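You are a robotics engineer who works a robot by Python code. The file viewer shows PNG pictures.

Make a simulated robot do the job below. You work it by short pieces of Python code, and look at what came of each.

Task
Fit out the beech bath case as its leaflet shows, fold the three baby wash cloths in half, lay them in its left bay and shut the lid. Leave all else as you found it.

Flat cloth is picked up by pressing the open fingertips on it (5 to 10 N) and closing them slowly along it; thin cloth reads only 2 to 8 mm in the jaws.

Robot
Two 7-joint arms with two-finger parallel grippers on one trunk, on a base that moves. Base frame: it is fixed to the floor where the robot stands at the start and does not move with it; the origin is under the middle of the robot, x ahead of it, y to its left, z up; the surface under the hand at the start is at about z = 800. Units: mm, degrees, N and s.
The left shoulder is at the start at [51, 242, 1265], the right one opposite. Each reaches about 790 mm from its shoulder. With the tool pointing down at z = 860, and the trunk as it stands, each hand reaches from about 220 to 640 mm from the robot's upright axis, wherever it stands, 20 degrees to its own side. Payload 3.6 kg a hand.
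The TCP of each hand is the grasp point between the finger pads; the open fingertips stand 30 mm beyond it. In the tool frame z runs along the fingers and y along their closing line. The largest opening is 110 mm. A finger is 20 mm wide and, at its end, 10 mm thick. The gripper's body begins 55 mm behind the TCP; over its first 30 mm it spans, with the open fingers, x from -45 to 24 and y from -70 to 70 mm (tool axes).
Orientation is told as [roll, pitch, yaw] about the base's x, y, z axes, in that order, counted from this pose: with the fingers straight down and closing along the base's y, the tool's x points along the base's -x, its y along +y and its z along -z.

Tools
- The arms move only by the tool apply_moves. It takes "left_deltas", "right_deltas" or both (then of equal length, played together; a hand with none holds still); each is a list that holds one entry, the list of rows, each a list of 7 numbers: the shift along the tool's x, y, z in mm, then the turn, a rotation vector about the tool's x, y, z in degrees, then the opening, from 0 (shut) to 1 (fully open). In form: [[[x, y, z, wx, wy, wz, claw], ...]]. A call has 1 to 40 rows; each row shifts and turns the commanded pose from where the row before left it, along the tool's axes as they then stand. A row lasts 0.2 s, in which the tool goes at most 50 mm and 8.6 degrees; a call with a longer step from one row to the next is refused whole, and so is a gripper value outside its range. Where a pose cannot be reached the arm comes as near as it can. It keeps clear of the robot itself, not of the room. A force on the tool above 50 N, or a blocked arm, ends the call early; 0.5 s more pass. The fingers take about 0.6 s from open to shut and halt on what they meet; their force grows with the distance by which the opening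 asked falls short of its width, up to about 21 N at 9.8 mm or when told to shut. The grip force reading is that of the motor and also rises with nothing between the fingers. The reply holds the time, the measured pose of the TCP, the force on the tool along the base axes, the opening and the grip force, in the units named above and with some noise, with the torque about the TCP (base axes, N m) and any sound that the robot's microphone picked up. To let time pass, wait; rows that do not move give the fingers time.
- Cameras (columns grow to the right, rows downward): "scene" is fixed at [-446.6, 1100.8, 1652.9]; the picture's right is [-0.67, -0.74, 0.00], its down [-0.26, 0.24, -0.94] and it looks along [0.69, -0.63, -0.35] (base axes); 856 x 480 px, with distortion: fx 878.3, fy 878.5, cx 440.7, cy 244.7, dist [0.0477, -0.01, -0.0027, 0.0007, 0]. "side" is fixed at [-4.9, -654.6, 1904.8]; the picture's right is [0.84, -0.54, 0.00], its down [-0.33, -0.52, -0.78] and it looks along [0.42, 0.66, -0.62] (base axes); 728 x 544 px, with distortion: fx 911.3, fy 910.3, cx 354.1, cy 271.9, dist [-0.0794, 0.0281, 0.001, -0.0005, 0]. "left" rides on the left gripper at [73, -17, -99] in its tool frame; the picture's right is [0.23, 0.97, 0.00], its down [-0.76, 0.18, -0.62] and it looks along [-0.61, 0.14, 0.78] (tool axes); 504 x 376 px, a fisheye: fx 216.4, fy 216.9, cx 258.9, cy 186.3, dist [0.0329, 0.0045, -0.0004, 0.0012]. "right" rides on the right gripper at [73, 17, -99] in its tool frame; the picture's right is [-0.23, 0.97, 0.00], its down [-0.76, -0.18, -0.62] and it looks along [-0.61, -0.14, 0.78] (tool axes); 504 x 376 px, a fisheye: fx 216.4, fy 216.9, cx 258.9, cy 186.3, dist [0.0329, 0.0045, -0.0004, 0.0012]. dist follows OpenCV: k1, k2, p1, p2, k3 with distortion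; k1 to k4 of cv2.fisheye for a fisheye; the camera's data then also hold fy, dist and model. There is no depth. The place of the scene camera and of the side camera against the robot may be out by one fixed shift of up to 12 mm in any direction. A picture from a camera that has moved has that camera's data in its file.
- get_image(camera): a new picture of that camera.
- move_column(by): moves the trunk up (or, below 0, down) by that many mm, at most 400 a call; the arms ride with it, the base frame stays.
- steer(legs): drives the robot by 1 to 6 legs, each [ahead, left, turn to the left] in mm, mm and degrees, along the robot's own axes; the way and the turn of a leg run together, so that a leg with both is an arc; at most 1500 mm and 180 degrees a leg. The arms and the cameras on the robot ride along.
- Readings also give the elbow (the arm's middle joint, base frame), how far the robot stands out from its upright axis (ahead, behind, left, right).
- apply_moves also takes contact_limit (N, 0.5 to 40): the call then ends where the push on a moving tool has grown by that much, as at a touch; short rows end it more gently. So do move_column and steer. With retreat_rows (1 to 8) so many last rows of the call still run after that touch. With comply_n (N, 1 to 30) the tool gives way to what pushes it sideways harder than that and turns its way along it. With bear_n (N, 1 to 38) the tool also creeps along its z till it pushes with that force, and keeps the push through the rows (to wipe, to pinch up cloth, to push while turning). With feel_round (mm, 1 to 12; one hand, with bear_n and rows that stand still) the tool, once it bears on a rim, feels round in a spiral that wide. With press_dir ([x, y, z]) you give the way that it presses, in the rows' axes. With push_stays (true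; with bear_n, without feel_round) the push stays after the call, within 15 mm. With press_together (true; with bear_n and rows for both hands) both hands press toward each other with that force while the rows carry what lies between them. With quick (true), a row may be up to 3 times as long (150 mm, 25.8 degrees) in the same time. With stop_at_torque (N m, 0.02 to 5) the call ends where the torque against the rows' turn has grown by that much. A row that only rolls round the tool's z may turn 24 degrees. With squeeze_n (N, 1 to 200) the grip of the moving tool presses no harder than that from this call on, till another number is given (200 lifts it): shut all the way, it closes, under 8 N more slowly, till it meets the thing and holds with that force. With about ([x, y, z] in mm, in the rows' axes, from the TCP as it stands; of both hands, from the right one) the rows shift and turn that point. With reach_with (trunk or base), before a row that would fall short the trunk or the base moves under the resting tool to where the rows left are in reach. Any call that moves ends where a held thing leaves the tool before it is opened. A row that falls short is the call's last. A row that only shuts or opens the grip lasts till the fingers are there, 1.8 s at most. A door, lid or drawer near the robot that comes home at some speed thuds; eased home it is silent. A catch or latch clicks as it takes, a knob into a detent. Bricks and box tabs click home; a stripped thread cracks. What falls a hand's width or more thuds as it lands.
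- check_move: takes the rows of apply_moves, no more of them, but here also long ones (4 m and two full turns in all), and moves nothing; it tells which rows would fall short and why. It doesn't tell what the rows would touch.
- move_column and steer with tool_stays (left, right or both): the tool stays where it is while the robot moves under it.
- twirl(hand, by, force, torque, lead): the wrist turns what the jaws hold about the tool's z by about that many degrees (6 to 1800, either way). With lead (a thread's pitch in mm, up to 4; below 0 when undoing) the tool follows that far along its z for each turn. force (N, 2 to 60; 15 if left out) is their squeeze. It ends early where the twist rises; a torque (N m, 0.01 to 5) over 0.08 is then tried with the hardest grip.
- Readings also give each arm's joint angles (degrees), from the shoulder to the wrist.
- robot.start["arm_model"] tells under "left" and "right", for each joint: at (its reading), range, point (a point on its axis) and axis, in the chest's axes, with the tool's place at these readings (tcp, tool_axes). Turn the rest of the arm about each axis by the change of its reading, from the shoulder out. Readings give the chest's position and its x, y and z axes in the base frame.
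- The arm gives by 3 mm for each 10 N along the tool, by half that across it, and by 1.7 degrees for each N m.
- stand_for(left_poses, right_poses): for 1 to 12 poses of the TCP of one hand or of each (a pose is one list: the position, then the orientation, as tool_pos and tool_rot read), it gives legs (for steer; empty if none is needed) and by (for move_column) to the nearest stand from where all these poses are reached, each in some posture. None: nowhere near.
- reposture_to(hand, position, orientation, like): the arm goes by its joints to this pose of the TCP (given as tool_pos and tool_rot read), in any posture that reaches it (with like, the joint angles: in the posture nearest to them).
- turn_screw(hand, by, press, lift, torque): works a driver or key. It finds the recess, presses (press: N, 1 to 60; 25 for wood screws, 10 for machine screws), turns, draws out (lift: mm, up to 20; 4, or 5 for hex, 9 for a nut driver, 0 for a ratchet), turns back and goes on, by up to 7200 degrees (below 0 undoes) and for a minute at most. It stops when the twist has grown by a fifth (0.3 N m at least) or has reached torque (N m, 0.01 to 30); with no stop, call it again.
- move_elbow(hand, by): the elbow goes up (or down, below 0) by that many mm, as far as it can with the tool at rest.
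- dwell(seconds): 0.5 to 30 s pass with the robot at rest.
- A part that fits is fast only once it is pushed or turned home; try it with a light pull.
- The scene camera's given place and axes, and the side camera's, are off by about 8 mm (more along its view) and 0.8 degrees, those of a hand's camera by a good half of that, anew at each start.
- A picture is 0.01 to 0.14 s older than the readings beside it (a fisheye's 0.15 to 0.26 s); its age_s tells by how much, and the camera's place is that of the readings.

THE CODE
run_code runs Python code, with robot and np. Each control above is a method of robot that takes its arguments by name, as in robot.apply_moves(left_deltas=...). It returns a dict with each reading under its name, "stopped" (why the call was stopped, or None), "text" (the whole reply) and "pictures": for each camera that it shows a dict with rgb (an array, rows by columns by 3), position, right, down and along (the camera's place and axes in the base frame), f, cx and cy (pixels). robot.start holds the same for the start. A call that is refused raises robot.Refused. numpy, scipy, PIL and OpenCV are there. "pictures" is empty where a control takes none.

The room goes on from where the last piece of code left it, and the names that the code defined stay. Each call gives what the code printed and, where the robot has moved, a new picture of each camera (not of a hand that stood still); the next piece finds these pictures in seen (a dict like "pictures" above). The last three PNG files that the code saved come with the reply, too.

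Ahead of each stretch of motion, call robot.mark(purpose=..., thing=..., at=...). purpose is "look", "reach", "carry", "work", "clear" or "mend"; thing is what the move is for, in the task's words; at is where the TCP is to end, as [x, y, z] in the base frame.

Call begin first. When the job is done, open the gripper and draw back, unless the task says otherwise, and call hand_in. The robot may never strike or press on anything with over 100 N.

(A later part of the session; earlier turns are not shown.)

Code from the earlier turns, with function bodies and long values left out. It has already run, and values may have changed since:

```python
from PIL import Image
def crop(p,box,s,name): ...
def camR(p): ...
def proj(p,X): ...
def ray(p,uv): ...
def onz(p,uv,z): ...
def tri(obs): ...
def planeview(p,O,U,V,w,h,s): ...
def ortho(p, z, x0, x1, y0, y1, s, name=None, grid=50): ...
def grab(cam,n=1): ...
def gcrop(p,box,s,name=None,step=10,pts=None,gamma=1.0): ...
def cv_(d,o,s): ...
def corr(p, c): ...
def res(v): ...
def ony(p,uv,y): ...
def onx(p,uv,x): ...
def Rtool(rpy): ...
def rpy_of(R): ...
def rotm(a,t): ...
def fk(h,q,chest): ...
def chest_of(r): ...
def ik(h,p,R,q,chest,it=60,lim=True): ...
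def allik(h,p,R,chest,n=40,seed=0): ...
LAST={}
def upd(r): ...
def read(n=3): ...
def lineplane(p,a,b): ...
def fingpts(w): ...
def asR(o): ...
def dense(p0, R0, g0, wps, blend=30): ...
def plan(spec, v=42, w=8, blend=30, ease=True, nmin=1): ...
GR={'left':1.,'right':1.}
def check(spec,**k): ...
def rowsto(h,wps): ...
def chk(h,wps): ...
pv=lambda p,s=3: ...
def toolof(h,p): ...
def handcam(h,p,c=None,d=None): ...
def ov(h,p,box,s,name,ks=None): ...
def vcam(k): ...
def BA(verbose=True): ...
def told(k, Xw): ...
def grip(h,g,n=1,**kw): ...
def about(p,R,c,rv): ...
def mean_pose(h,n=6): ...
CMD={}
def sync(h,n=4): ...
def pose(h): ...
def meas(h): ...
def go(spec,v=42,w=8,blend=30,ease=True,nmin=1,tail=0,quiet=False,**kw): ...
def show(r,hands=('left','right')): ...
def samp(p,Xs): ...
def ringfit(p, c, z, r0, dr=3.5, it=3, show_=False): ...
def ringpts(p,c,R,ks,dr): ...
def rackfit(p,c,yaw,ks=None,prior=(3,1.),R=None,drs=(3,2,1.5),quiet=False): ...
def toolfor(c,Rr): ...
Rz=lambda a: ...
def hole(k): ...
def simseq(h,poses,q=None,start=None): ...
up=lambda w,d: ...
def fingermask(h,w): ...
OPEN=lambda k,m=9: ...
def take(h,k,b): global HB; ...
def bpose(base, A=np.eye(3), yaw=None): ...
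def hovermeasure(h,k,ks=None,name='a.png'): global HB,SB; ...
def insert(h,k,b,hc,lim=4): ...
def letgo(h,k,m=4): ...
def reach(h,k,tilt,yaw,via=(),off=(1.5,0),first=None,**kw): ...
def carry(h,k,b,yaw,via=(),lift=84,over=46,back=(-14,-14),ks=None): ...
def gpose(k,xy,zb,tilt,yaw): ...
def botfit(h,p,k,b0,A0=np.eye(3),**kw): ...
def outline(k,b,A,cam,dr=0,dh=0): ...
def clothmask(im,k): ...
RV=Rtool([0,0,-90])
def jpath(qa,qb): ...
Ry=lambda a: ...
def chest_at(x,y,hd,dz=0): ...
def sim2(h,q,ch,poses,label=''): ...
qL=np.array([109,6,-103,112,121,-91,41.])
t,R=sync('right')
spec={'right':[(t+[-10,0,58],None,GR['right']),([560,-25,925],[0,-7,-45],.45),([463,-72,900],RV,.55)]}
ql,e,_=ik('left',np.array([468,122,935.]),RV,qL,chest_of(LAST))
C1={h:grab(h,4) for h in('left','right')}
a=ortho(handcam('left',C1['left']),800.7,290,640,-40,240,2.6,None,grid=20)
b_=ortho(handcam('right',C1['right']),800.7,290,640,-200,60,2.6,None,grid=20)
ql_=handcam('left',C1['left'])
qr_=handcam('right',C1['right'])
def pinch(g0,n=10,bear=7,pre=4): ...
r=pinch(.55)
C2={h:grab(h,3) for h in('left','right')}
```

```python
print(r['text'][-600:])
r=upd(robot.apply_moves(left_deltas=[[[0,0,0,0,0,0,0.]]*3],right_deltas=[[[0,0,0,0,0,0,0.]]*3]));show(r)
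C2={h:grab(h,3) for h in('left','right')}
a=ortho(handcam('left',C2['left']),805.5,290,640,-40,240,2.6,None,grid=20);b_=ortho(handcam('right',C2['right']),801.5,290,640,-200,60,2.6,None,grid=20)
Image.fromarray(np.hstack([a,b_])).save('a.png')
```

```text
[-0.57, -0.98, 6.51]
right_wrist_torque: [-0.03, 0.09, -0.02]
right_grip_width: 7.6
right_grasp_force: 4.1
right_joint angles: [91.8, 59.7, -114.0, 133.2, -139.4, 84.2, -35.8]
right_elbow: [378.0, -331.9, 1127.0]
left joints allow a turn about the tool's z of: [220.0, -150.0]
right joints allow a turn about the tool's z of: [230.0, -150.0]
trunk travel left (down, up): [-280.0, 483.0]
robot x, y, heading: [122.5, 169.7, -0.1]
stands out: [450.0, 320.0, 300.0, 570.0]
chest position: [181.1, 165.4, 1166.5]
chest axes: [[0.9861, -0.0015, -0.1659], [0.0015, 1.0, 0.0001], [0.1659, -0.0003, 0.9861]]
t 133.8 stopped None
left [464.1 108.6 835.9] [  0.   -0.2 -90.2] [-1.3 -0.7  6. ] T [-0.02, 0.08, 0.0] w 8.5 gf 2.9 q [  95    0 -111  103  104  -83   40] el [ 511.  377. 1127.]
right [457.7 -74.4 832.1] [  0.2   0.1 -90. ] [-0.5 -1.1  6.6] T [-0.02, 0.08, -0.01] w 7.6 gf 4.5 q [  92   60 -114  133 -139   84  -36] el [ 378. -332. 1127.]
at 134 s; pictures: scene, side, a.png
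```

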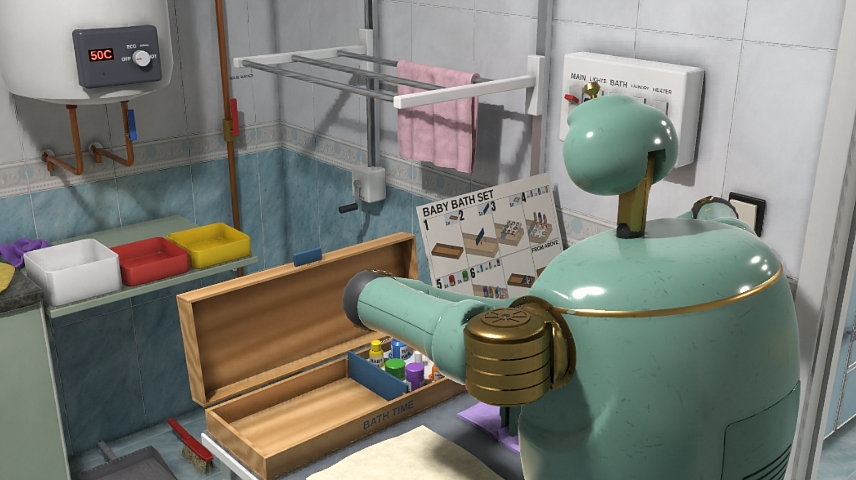

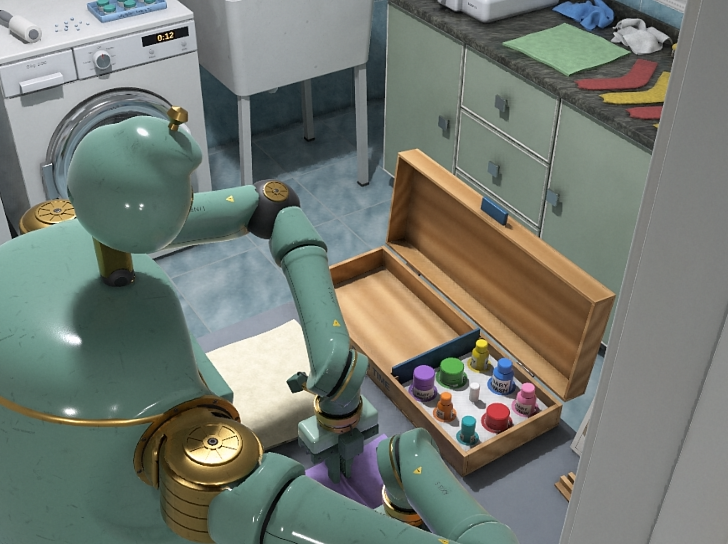

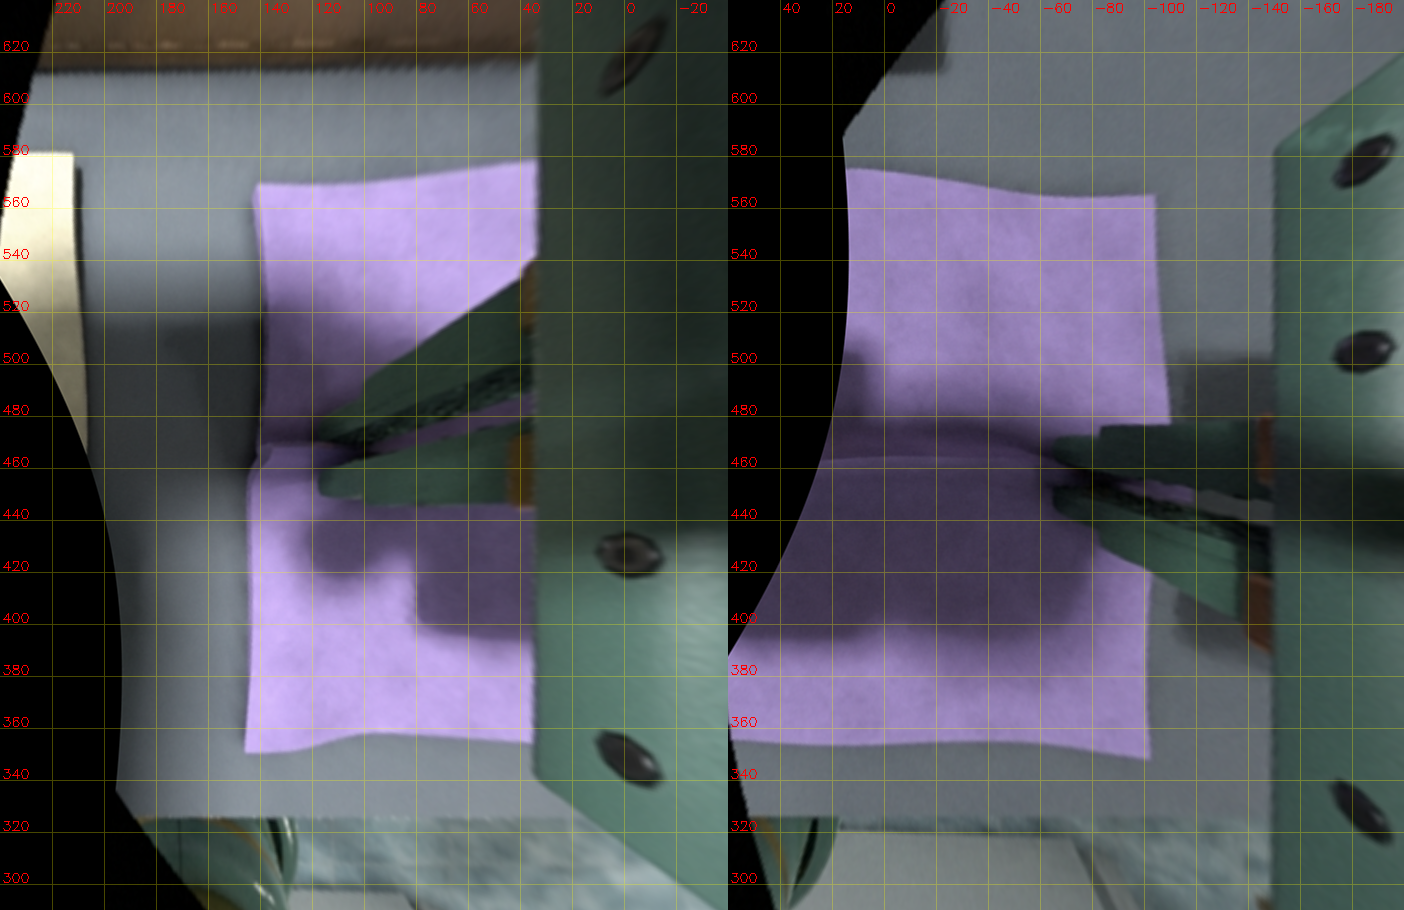

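```python
for h in C2: CMD[h]=toolof(h,C2[h])
DL=np.array([5.,0,4.])   # left arm's reckoning minus the right's
def both(x,yc,z,tilt=0,half=91.5,g=0,R=None):
    R=Ry(-tilt)@RV if R is None else R
    return {'left':(np.array([x,yc+half,z])+DL,R,g),'right':(np.array([x,yc-half,z]),R,g)}
def seq(*ws): return {h:[w[h] for w in ws] for h in('left','right')}
robot.mark(purpose='work',thing='purple wash cloth',at=[490,17,975])
r=go(seq(both(459,17,870),both(490,17,975)),v=[12,24],blend=30,tail=3)
C3={h:grab(h,3) for h in('left','right')}
Image.fromarray(np.vstack([gcrop(C3[h],(40,0,464,240),3,step=0,gamma=.75) for h in C3])).save('a.png')
gcrop(grab('side',3),(250,330,520,544),5,'b.png',step=0,gamma=.8)
```

```text
t 136.3 stopped None
left [495.7 107.3 976.1] [  0.    0.5 -89.9] [ 0.  -0.3 -0.2] T [-0.03, 0.01, -0.03] w 4.6 gf 19.1 q [ 112    2 -101  103  128  -93   36] el [ 508.  389. 1225.]
right [490.3 -75.1 972.8] [  0.1   0.1 -90. ] [ 0.3  0.3 -0.5] T [0.0, 0.04, 0.0] w 6.7 gf 1.9 q [ 111   62 -103  134 -120  102  -50] el [ 371. -338. 1190.]
at 138 s; pictures: scene, right, left, side, a.png, b.png
```

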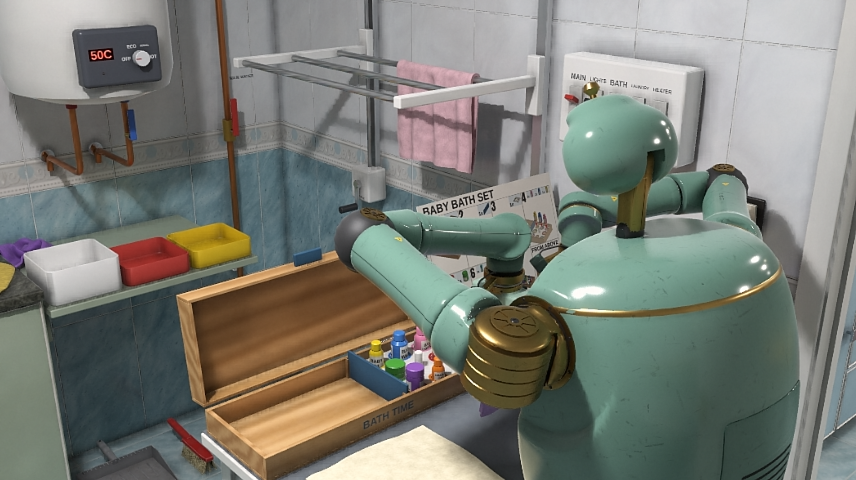

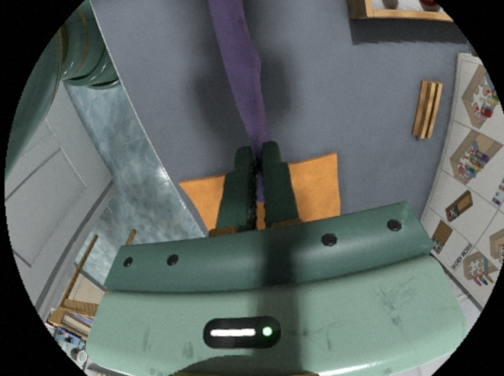

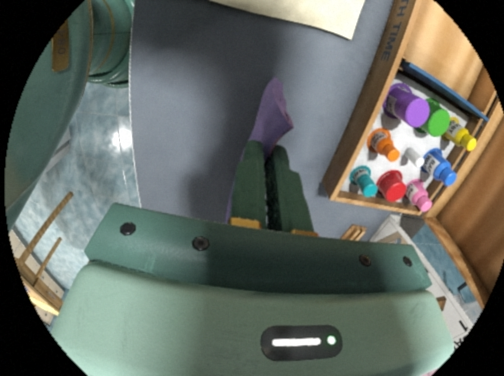

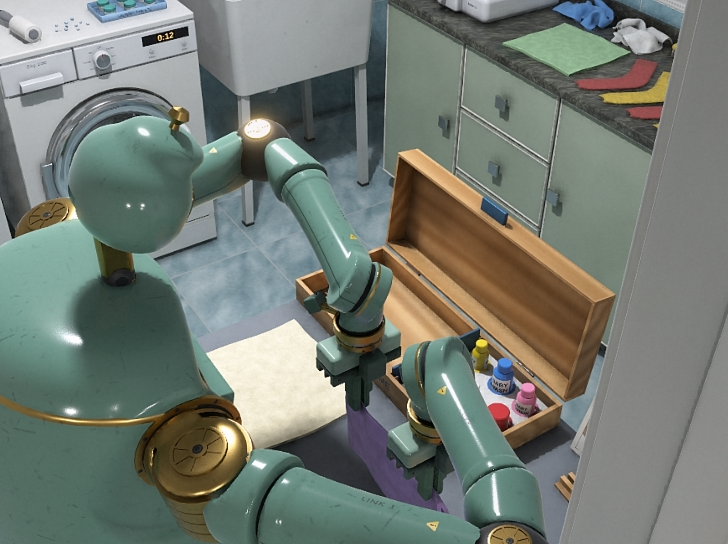

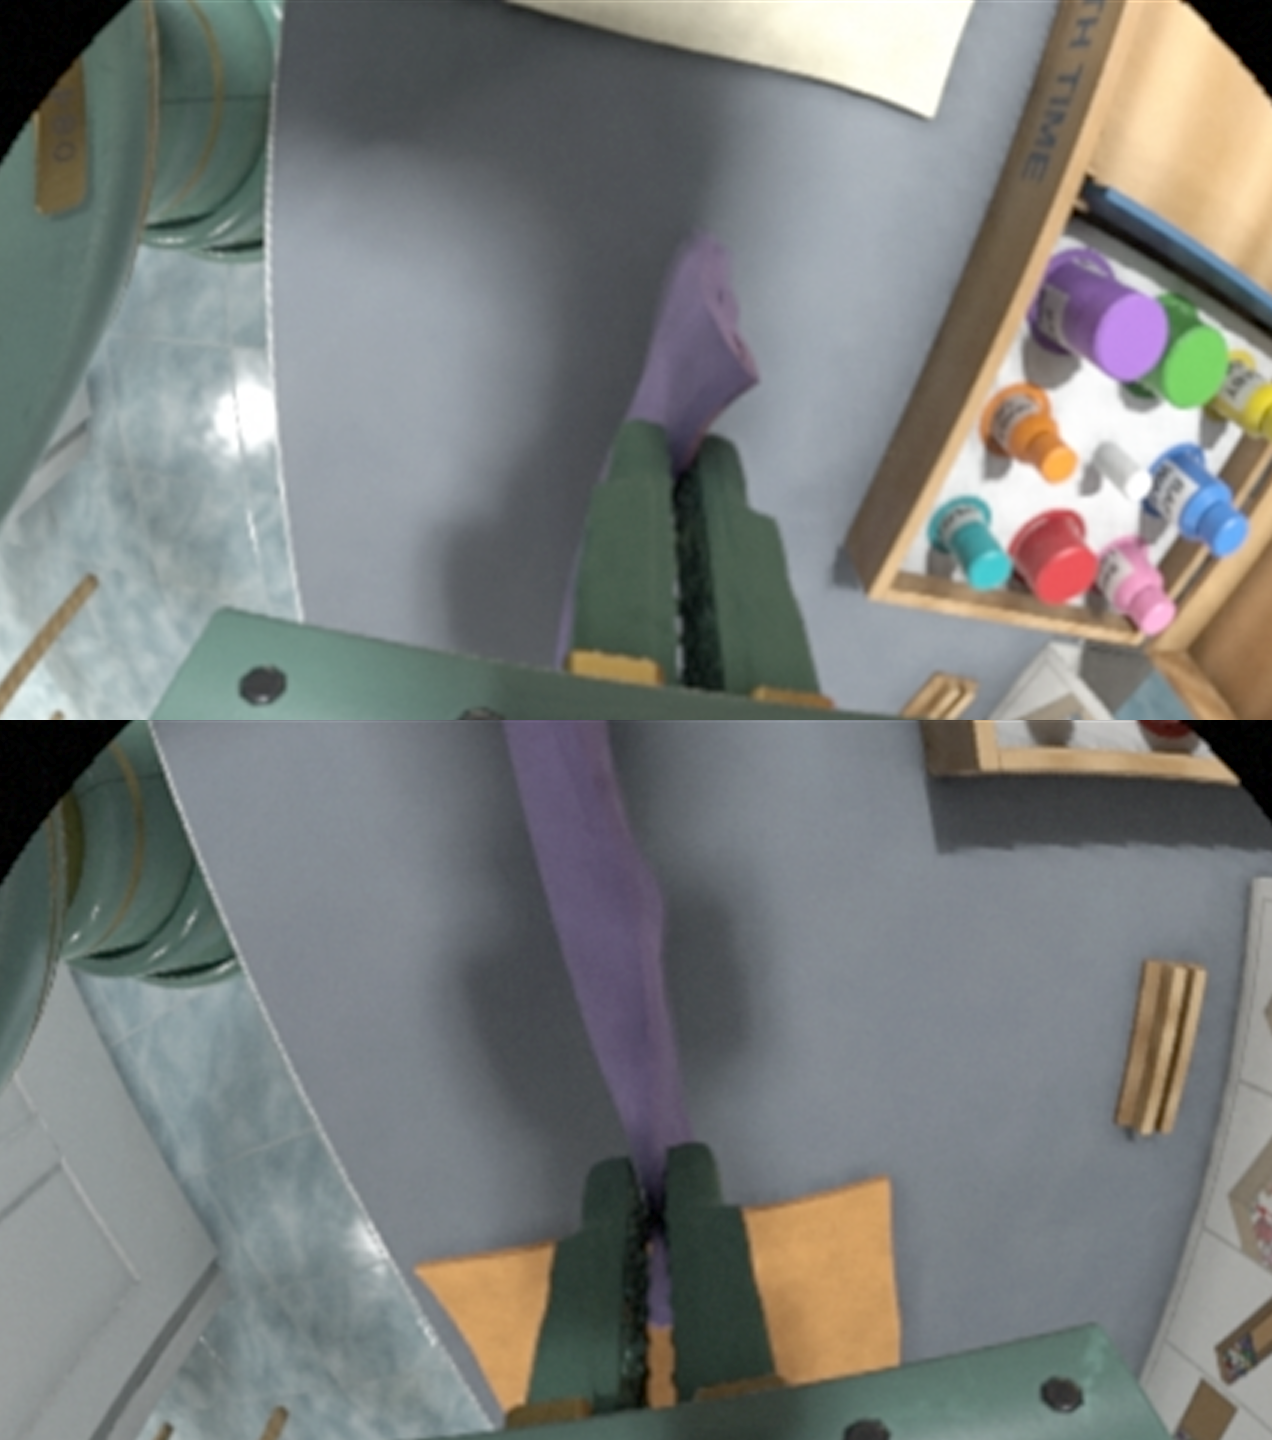

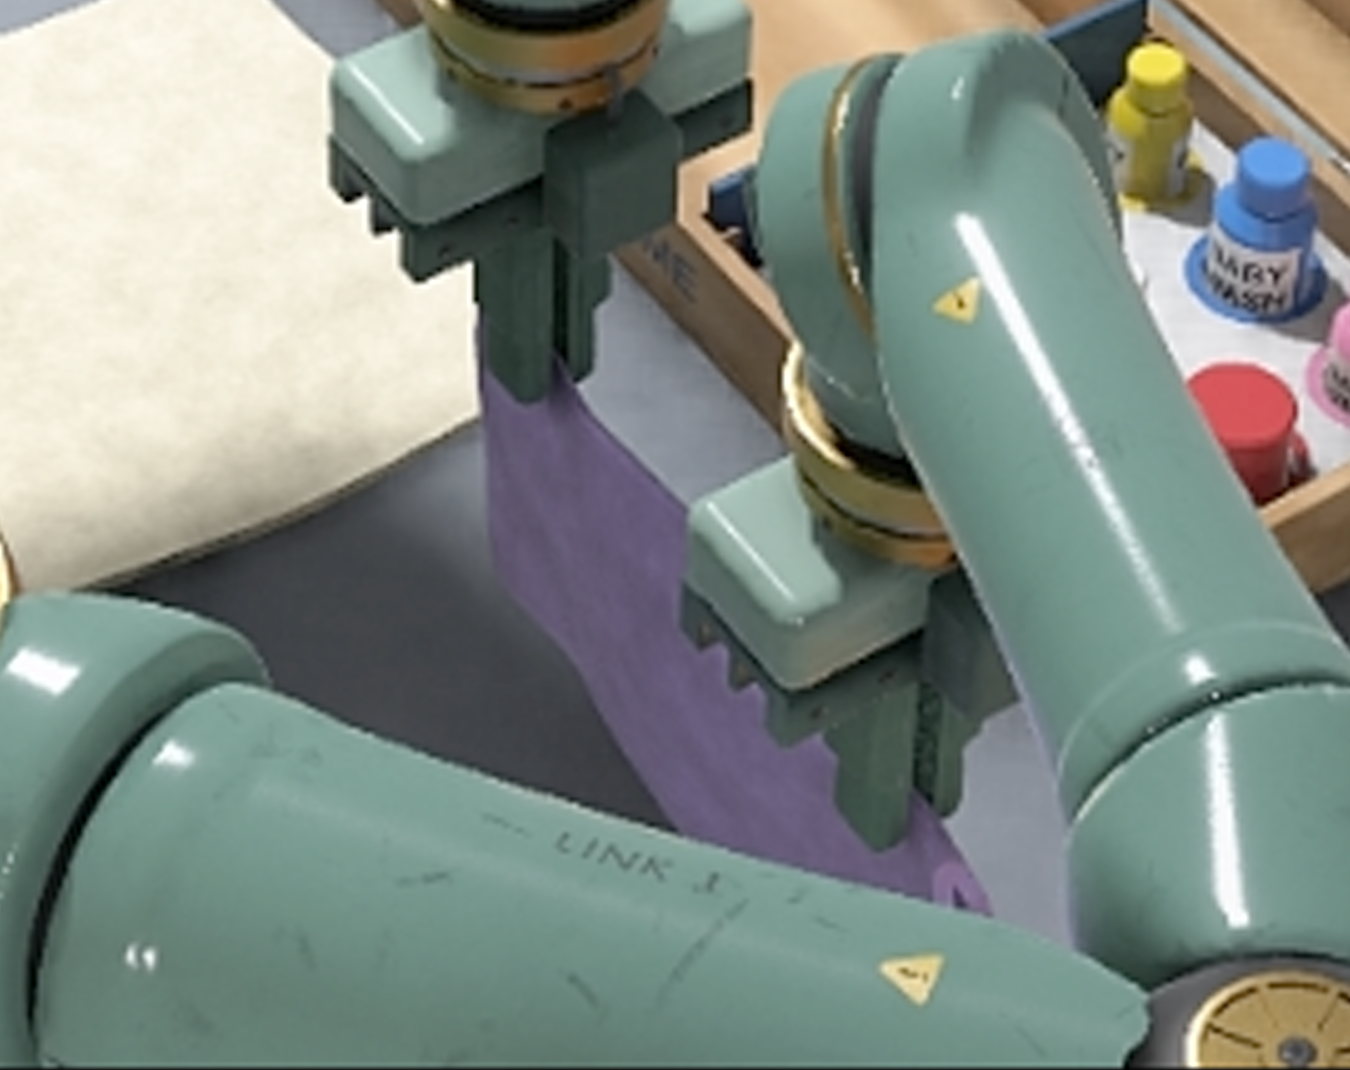

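```python
robot.mark(purpose='carry',thing='purple wash cloth',at=[690,360,838])
r=upd(robot.steer(legs=[[-17,178,0]]));show(r);print(r['chest position'],r['robot x, y, heading'])
C4={h:grab(h,3) for h in('left','right')}
for h in C4: CMD[h]=toolof(h,C4[h])
gcrop(grab('side',3),(200,250,470,500),4.5,'b.png',step=10,gamma=.8)
```

```text
t 139.4 stopped None
left [478.4 288.6 975.8] [  0.    0.5 -89.9] [ 0.1 -0.1  0.2] T [-0.03, 0.03, -0.03] w 4.6 gf 19.9 q [ 112    2 -101  103  128  -93   36] el [ 491.  570. 1225.]
right [472.4 106.4 972.8] [  0.2   0.1 -89.9] [ 0.2  0.  -0.2] T [0.05, 0.04, 0.01] w 6.7 gf 2.2 q [ 111   62 -103  134 -120  102  -50] el [ 354. -157. 1190.]
[164.5, 346.6, 1166.5] [107.0, 349.3, -0.2]
at 140 s; pictures: scene, right, left, side, b.png
```

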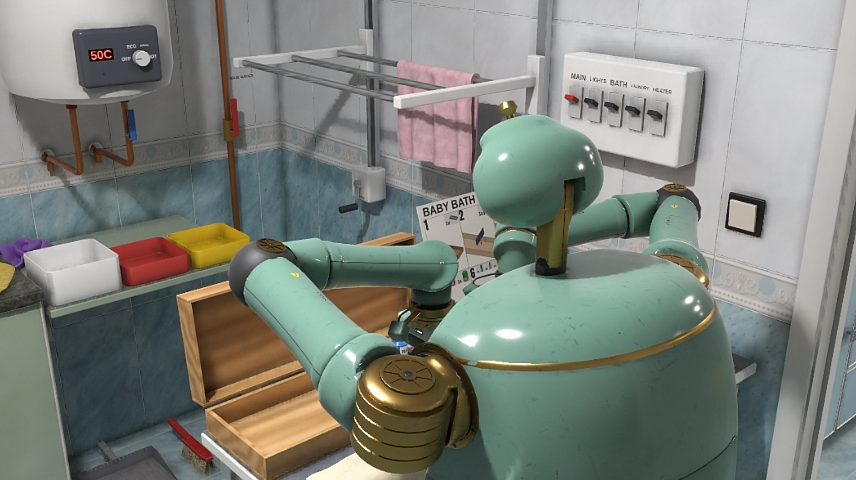

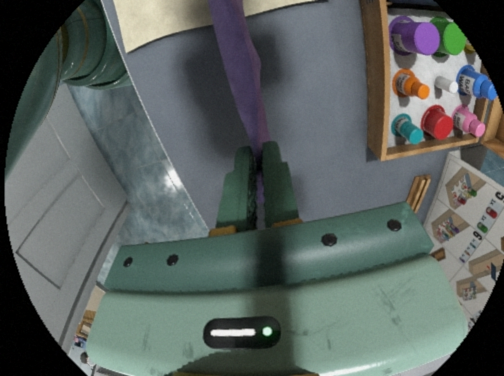

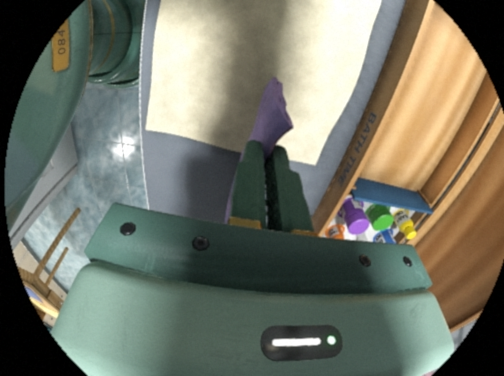

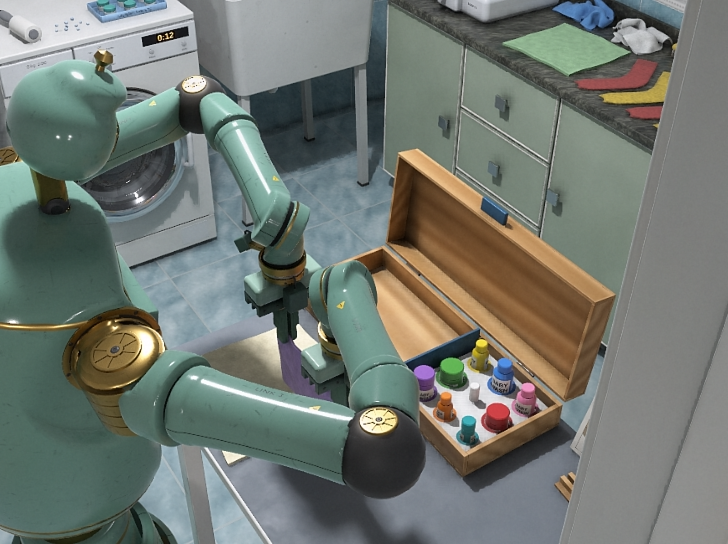

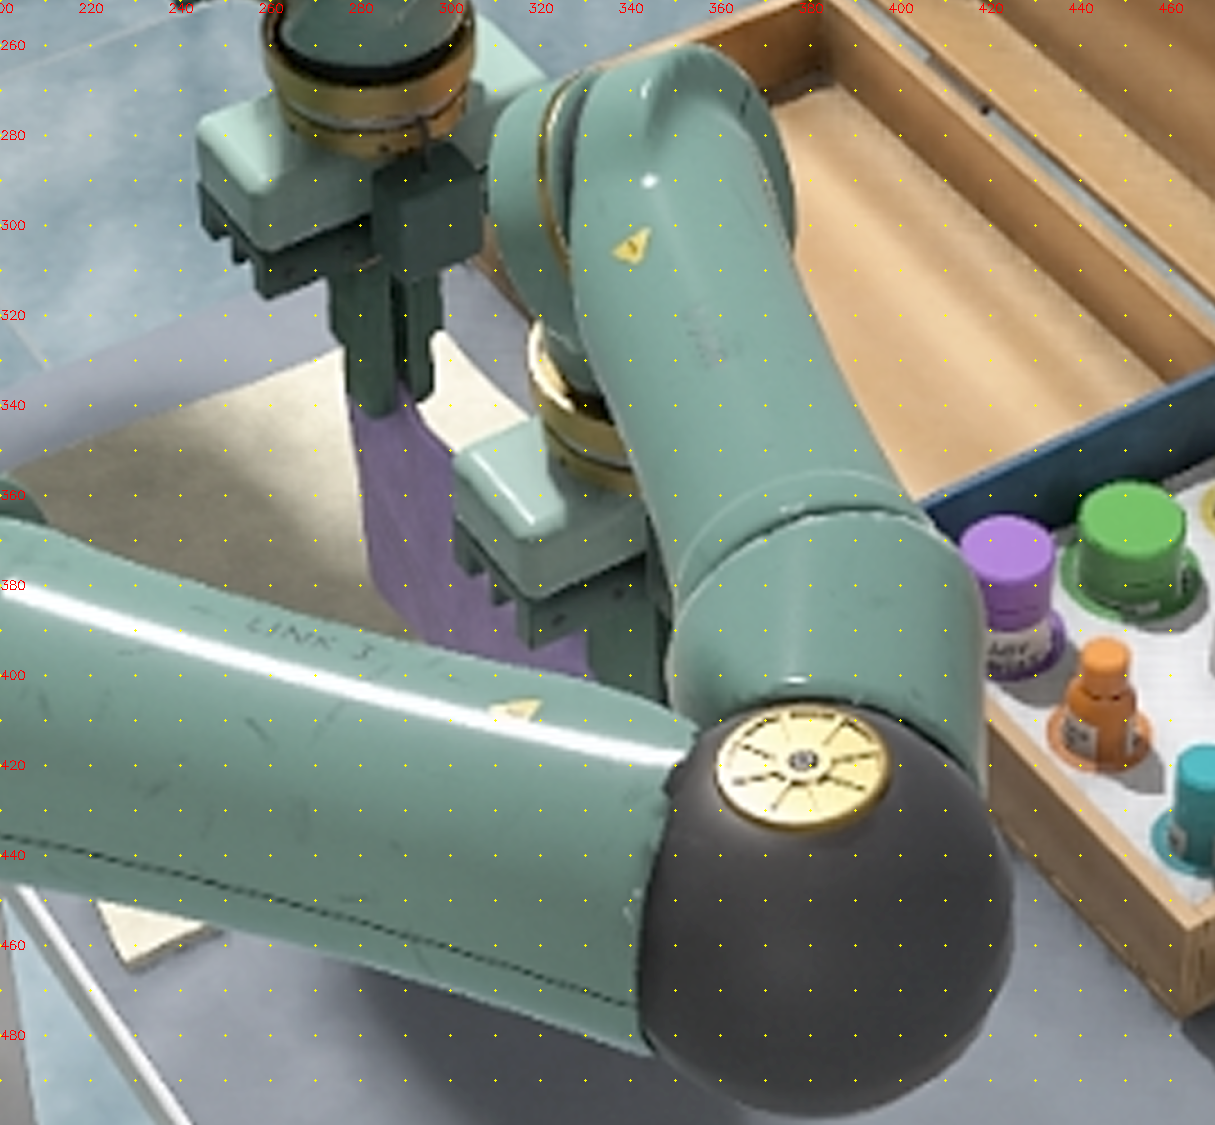

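```python
ps=vcam('side0');print('bottom corner',onx(ps,(282,380),471),'tip',onx(ps,(285,341),466))
DL=np.array([5.,0,3.5])
spec=seq(both(560,345,998,8,91),both(720,360,998,20,91),both(780,360,985,22,91),both(781,360,955,22,91))
check(spec,blend=[70,40,15])
r=go(spec,v=[34,34,20,14],blend=[70,40,15],tail=3)
C5={h:grab(h,3) for h in('left','right')}
Image.fromarray(np.vstack([gcrop(C5[h],(40,0,464,240),3,step=0,gamma=.75) for h in C5])).save('a.png')
gcrop(grab('side',3),(300,180,520,400),5,'b.png',step=10,gamma=.8)
gcrop(grab('scene',3),(170,250,400,480),5,'c.png',step=10,gamma=.8)
```

```text
bottom corner [471.  296.5 840.9] tip [466.  267.4 952.2]
11 rows: every row is in reach
  model left end q [ 98.  14. -94.  60.  99. -84. -17.] elbow [ 493.  636. 1155.] max err 0.1
  model right end q [ 100.   10.  -99.   58. -126.   81.  -61.] elbow [ 495.   77. 1163.] max err 0.1
t 143.8 stopped None
left [786.4 451.  958.6] [ 21.9   0.1 -90. ] [-0.1 -3.1  0.3] T [-0.05, 0.08, -0.01] w 4.6 gf 20.0 q [ 99  14 -94  60  99 -84 -16] el [ 494.  636. 1156.]
right [781.4 269.2 956.3] [ 22.    0.4 -90. ] [ 0.   2.7 -0.3] T [0.06, 0.05, 0.03] w 4.6 gf 21.2 q [ 101   10  -99   59 -125   81  -61] el [ 496.   75. 1165.]
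at 144 s; pictures: scene, right, left, side, a.png, b.png, c.png
```

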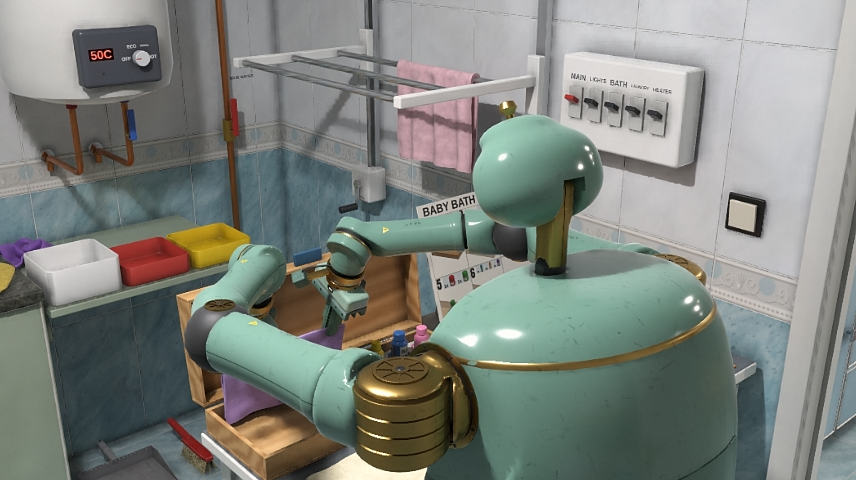

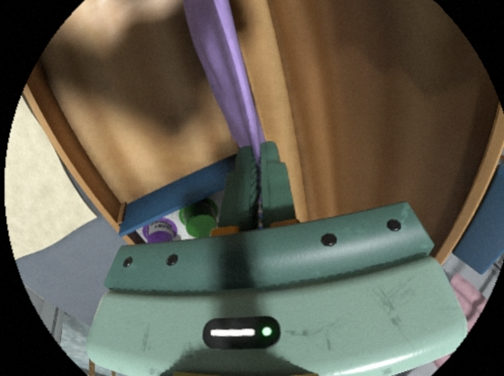

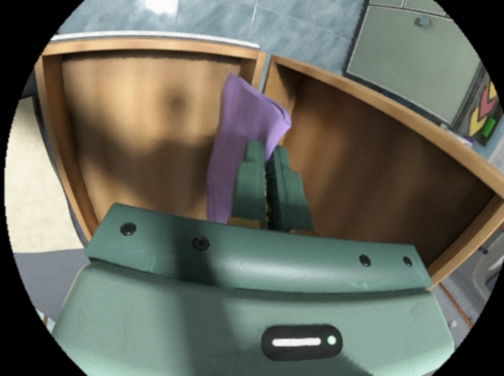

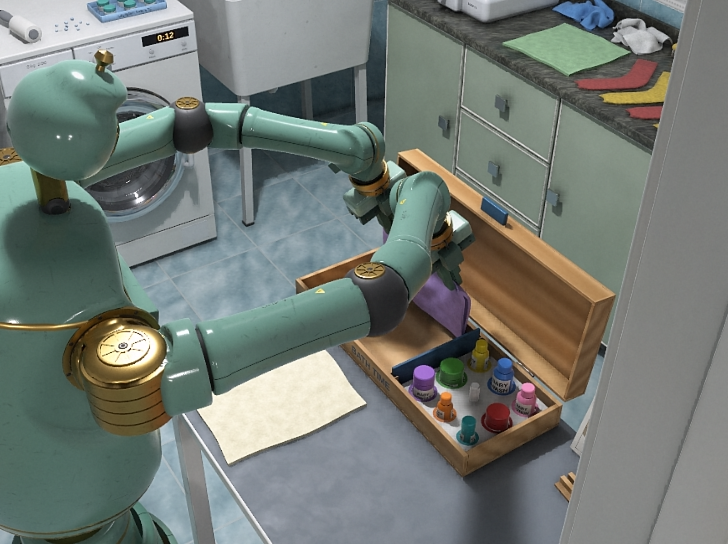

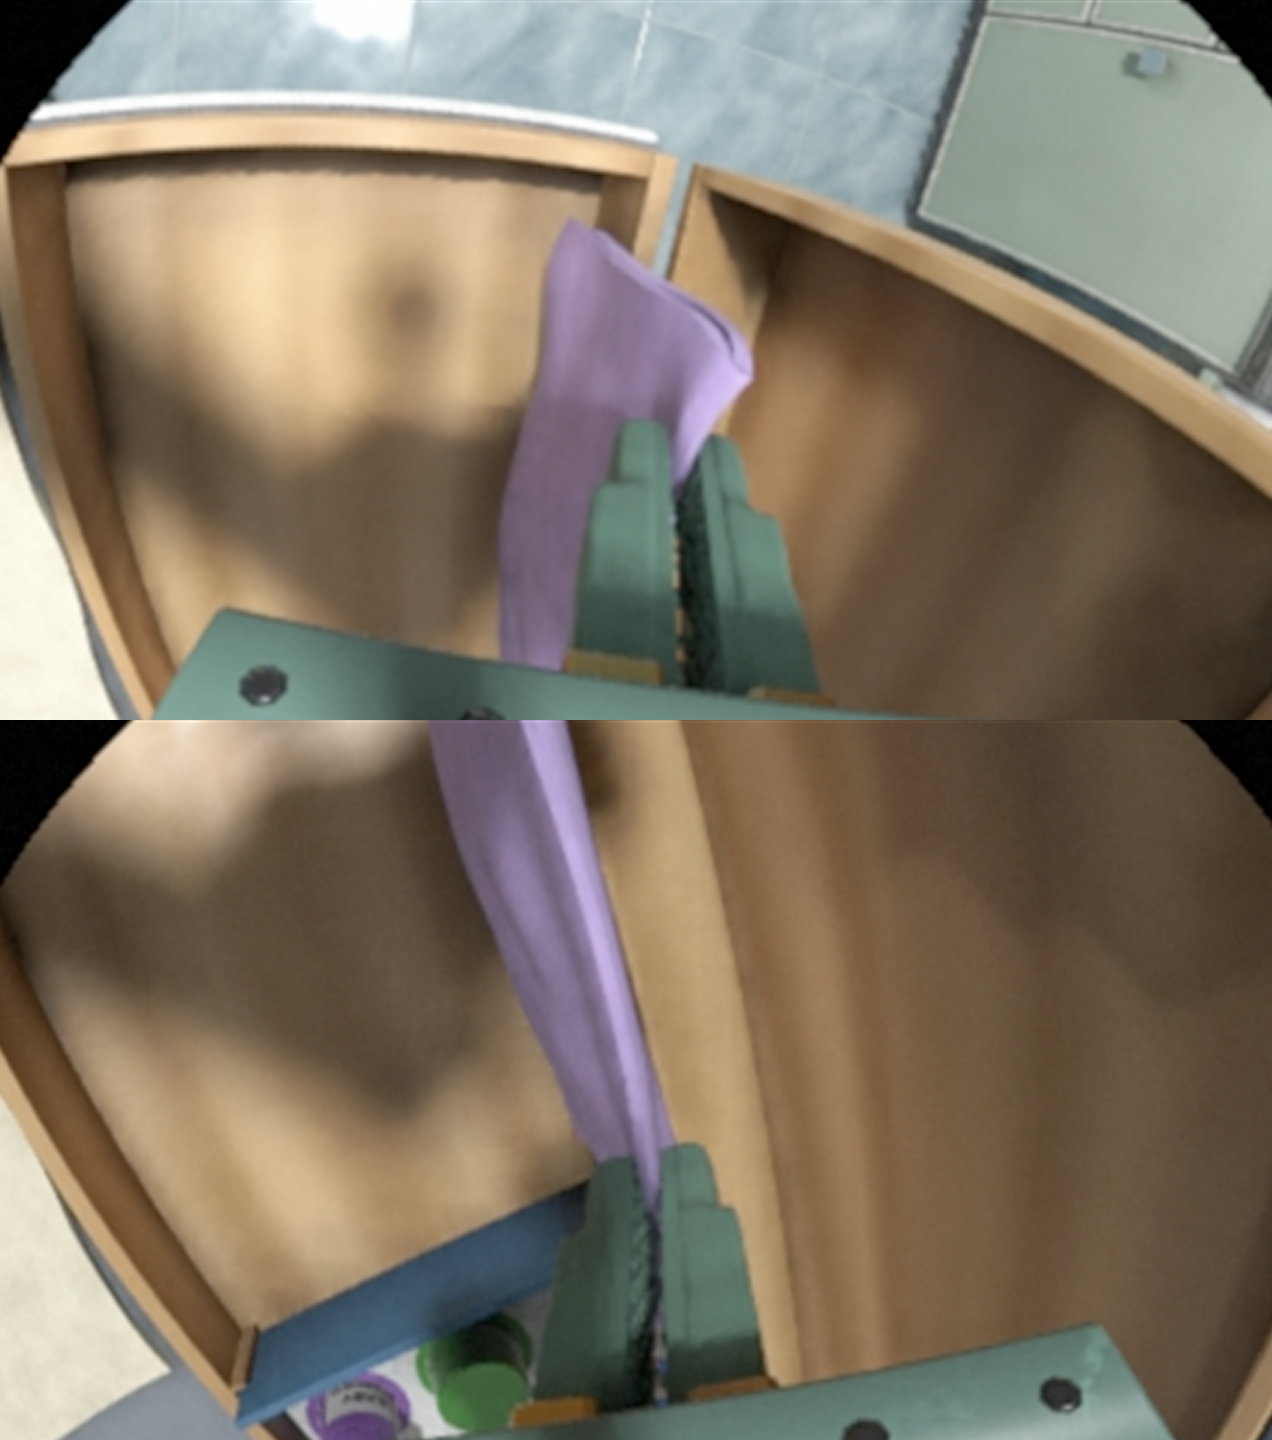

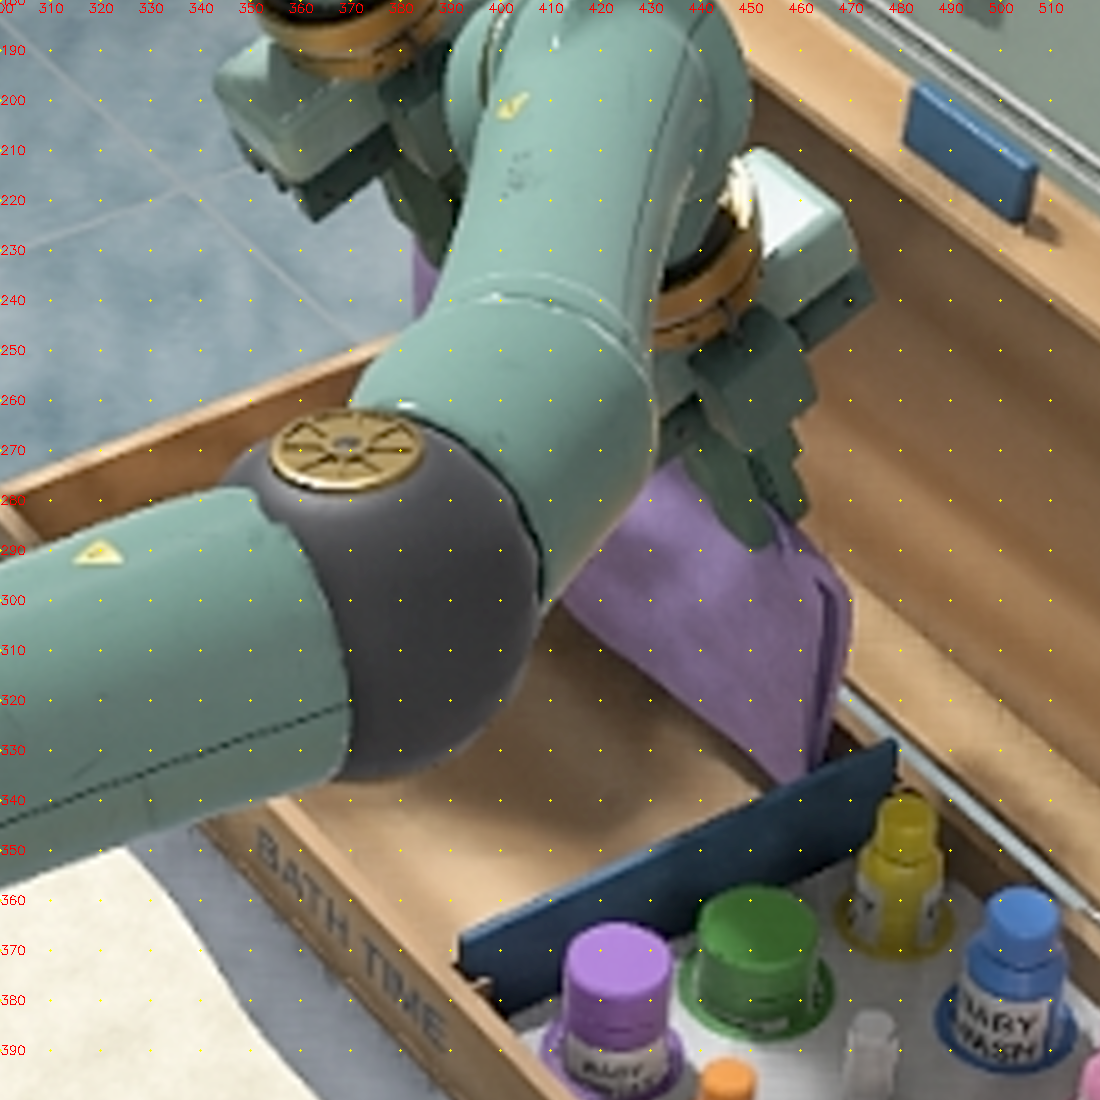

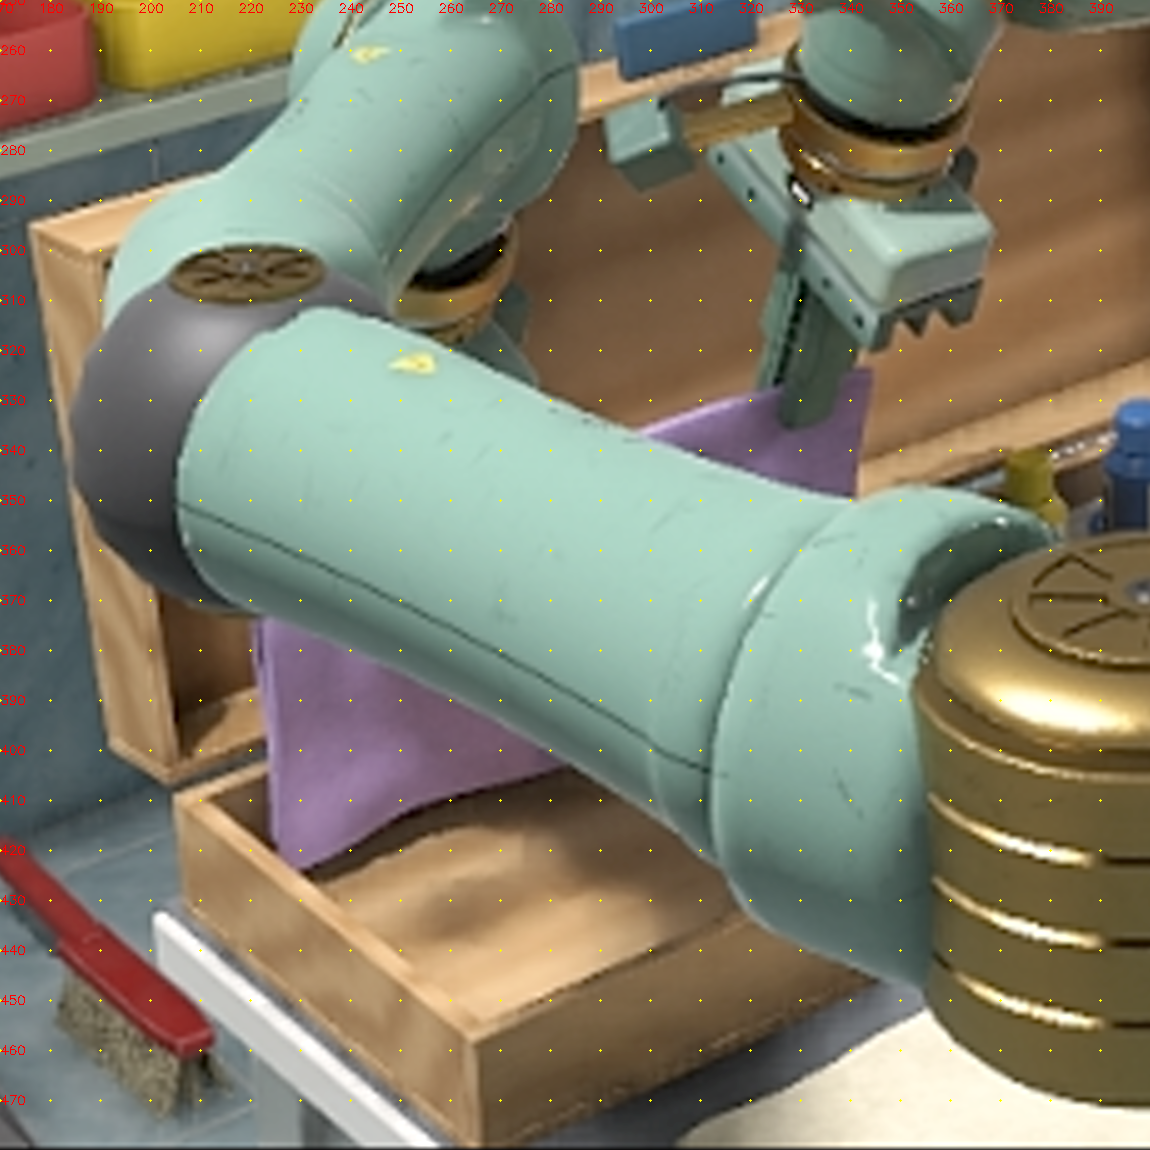

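```python
def lay(dz=0,half=89.5,dx=0):
    return go(seq(*[both(x+dx,360,z+dz,22,half) for x,z in[(775,945),(761,931),(734,906),(701,874),(675,847)]]),v=13,blend=12,tail=2)
r=lay()
C6={h:grab(h,3) for h in('left','right')}
Image.fromarray(np.vstack([gcrop(C6[h],(40,0,464,240),3,step=0,gamma=.75) for h in C6])).save('a.png')
gcrop(grab('side',3),(280,220,500,420),5,'b.png',step=10,gamma=.8)
```

```text
t 147.8 stopped None
left [680.3 450.3 851. ] [ 22.    0.3 -90. ] [ 0.4 -0.5  0.4] T [-0.01, 0.07, 0.01] w 4.6 gf 19.7 q [  91   25 -103   90   82  -79    7] el [ 475.  692. 1113.]
right [676.1 270.6 848.1] [ 22.1   0.3 -90.1] [0.2 0.  0.1] T [0.03, 0.05, 0.02] w 4.6 gf 20.5 q [  92   20 -105   88 -141   78  -34] el [ 483.   23. 1117.]
at 148 s; pictures: scene, right, left, side, a.png, b.png
```

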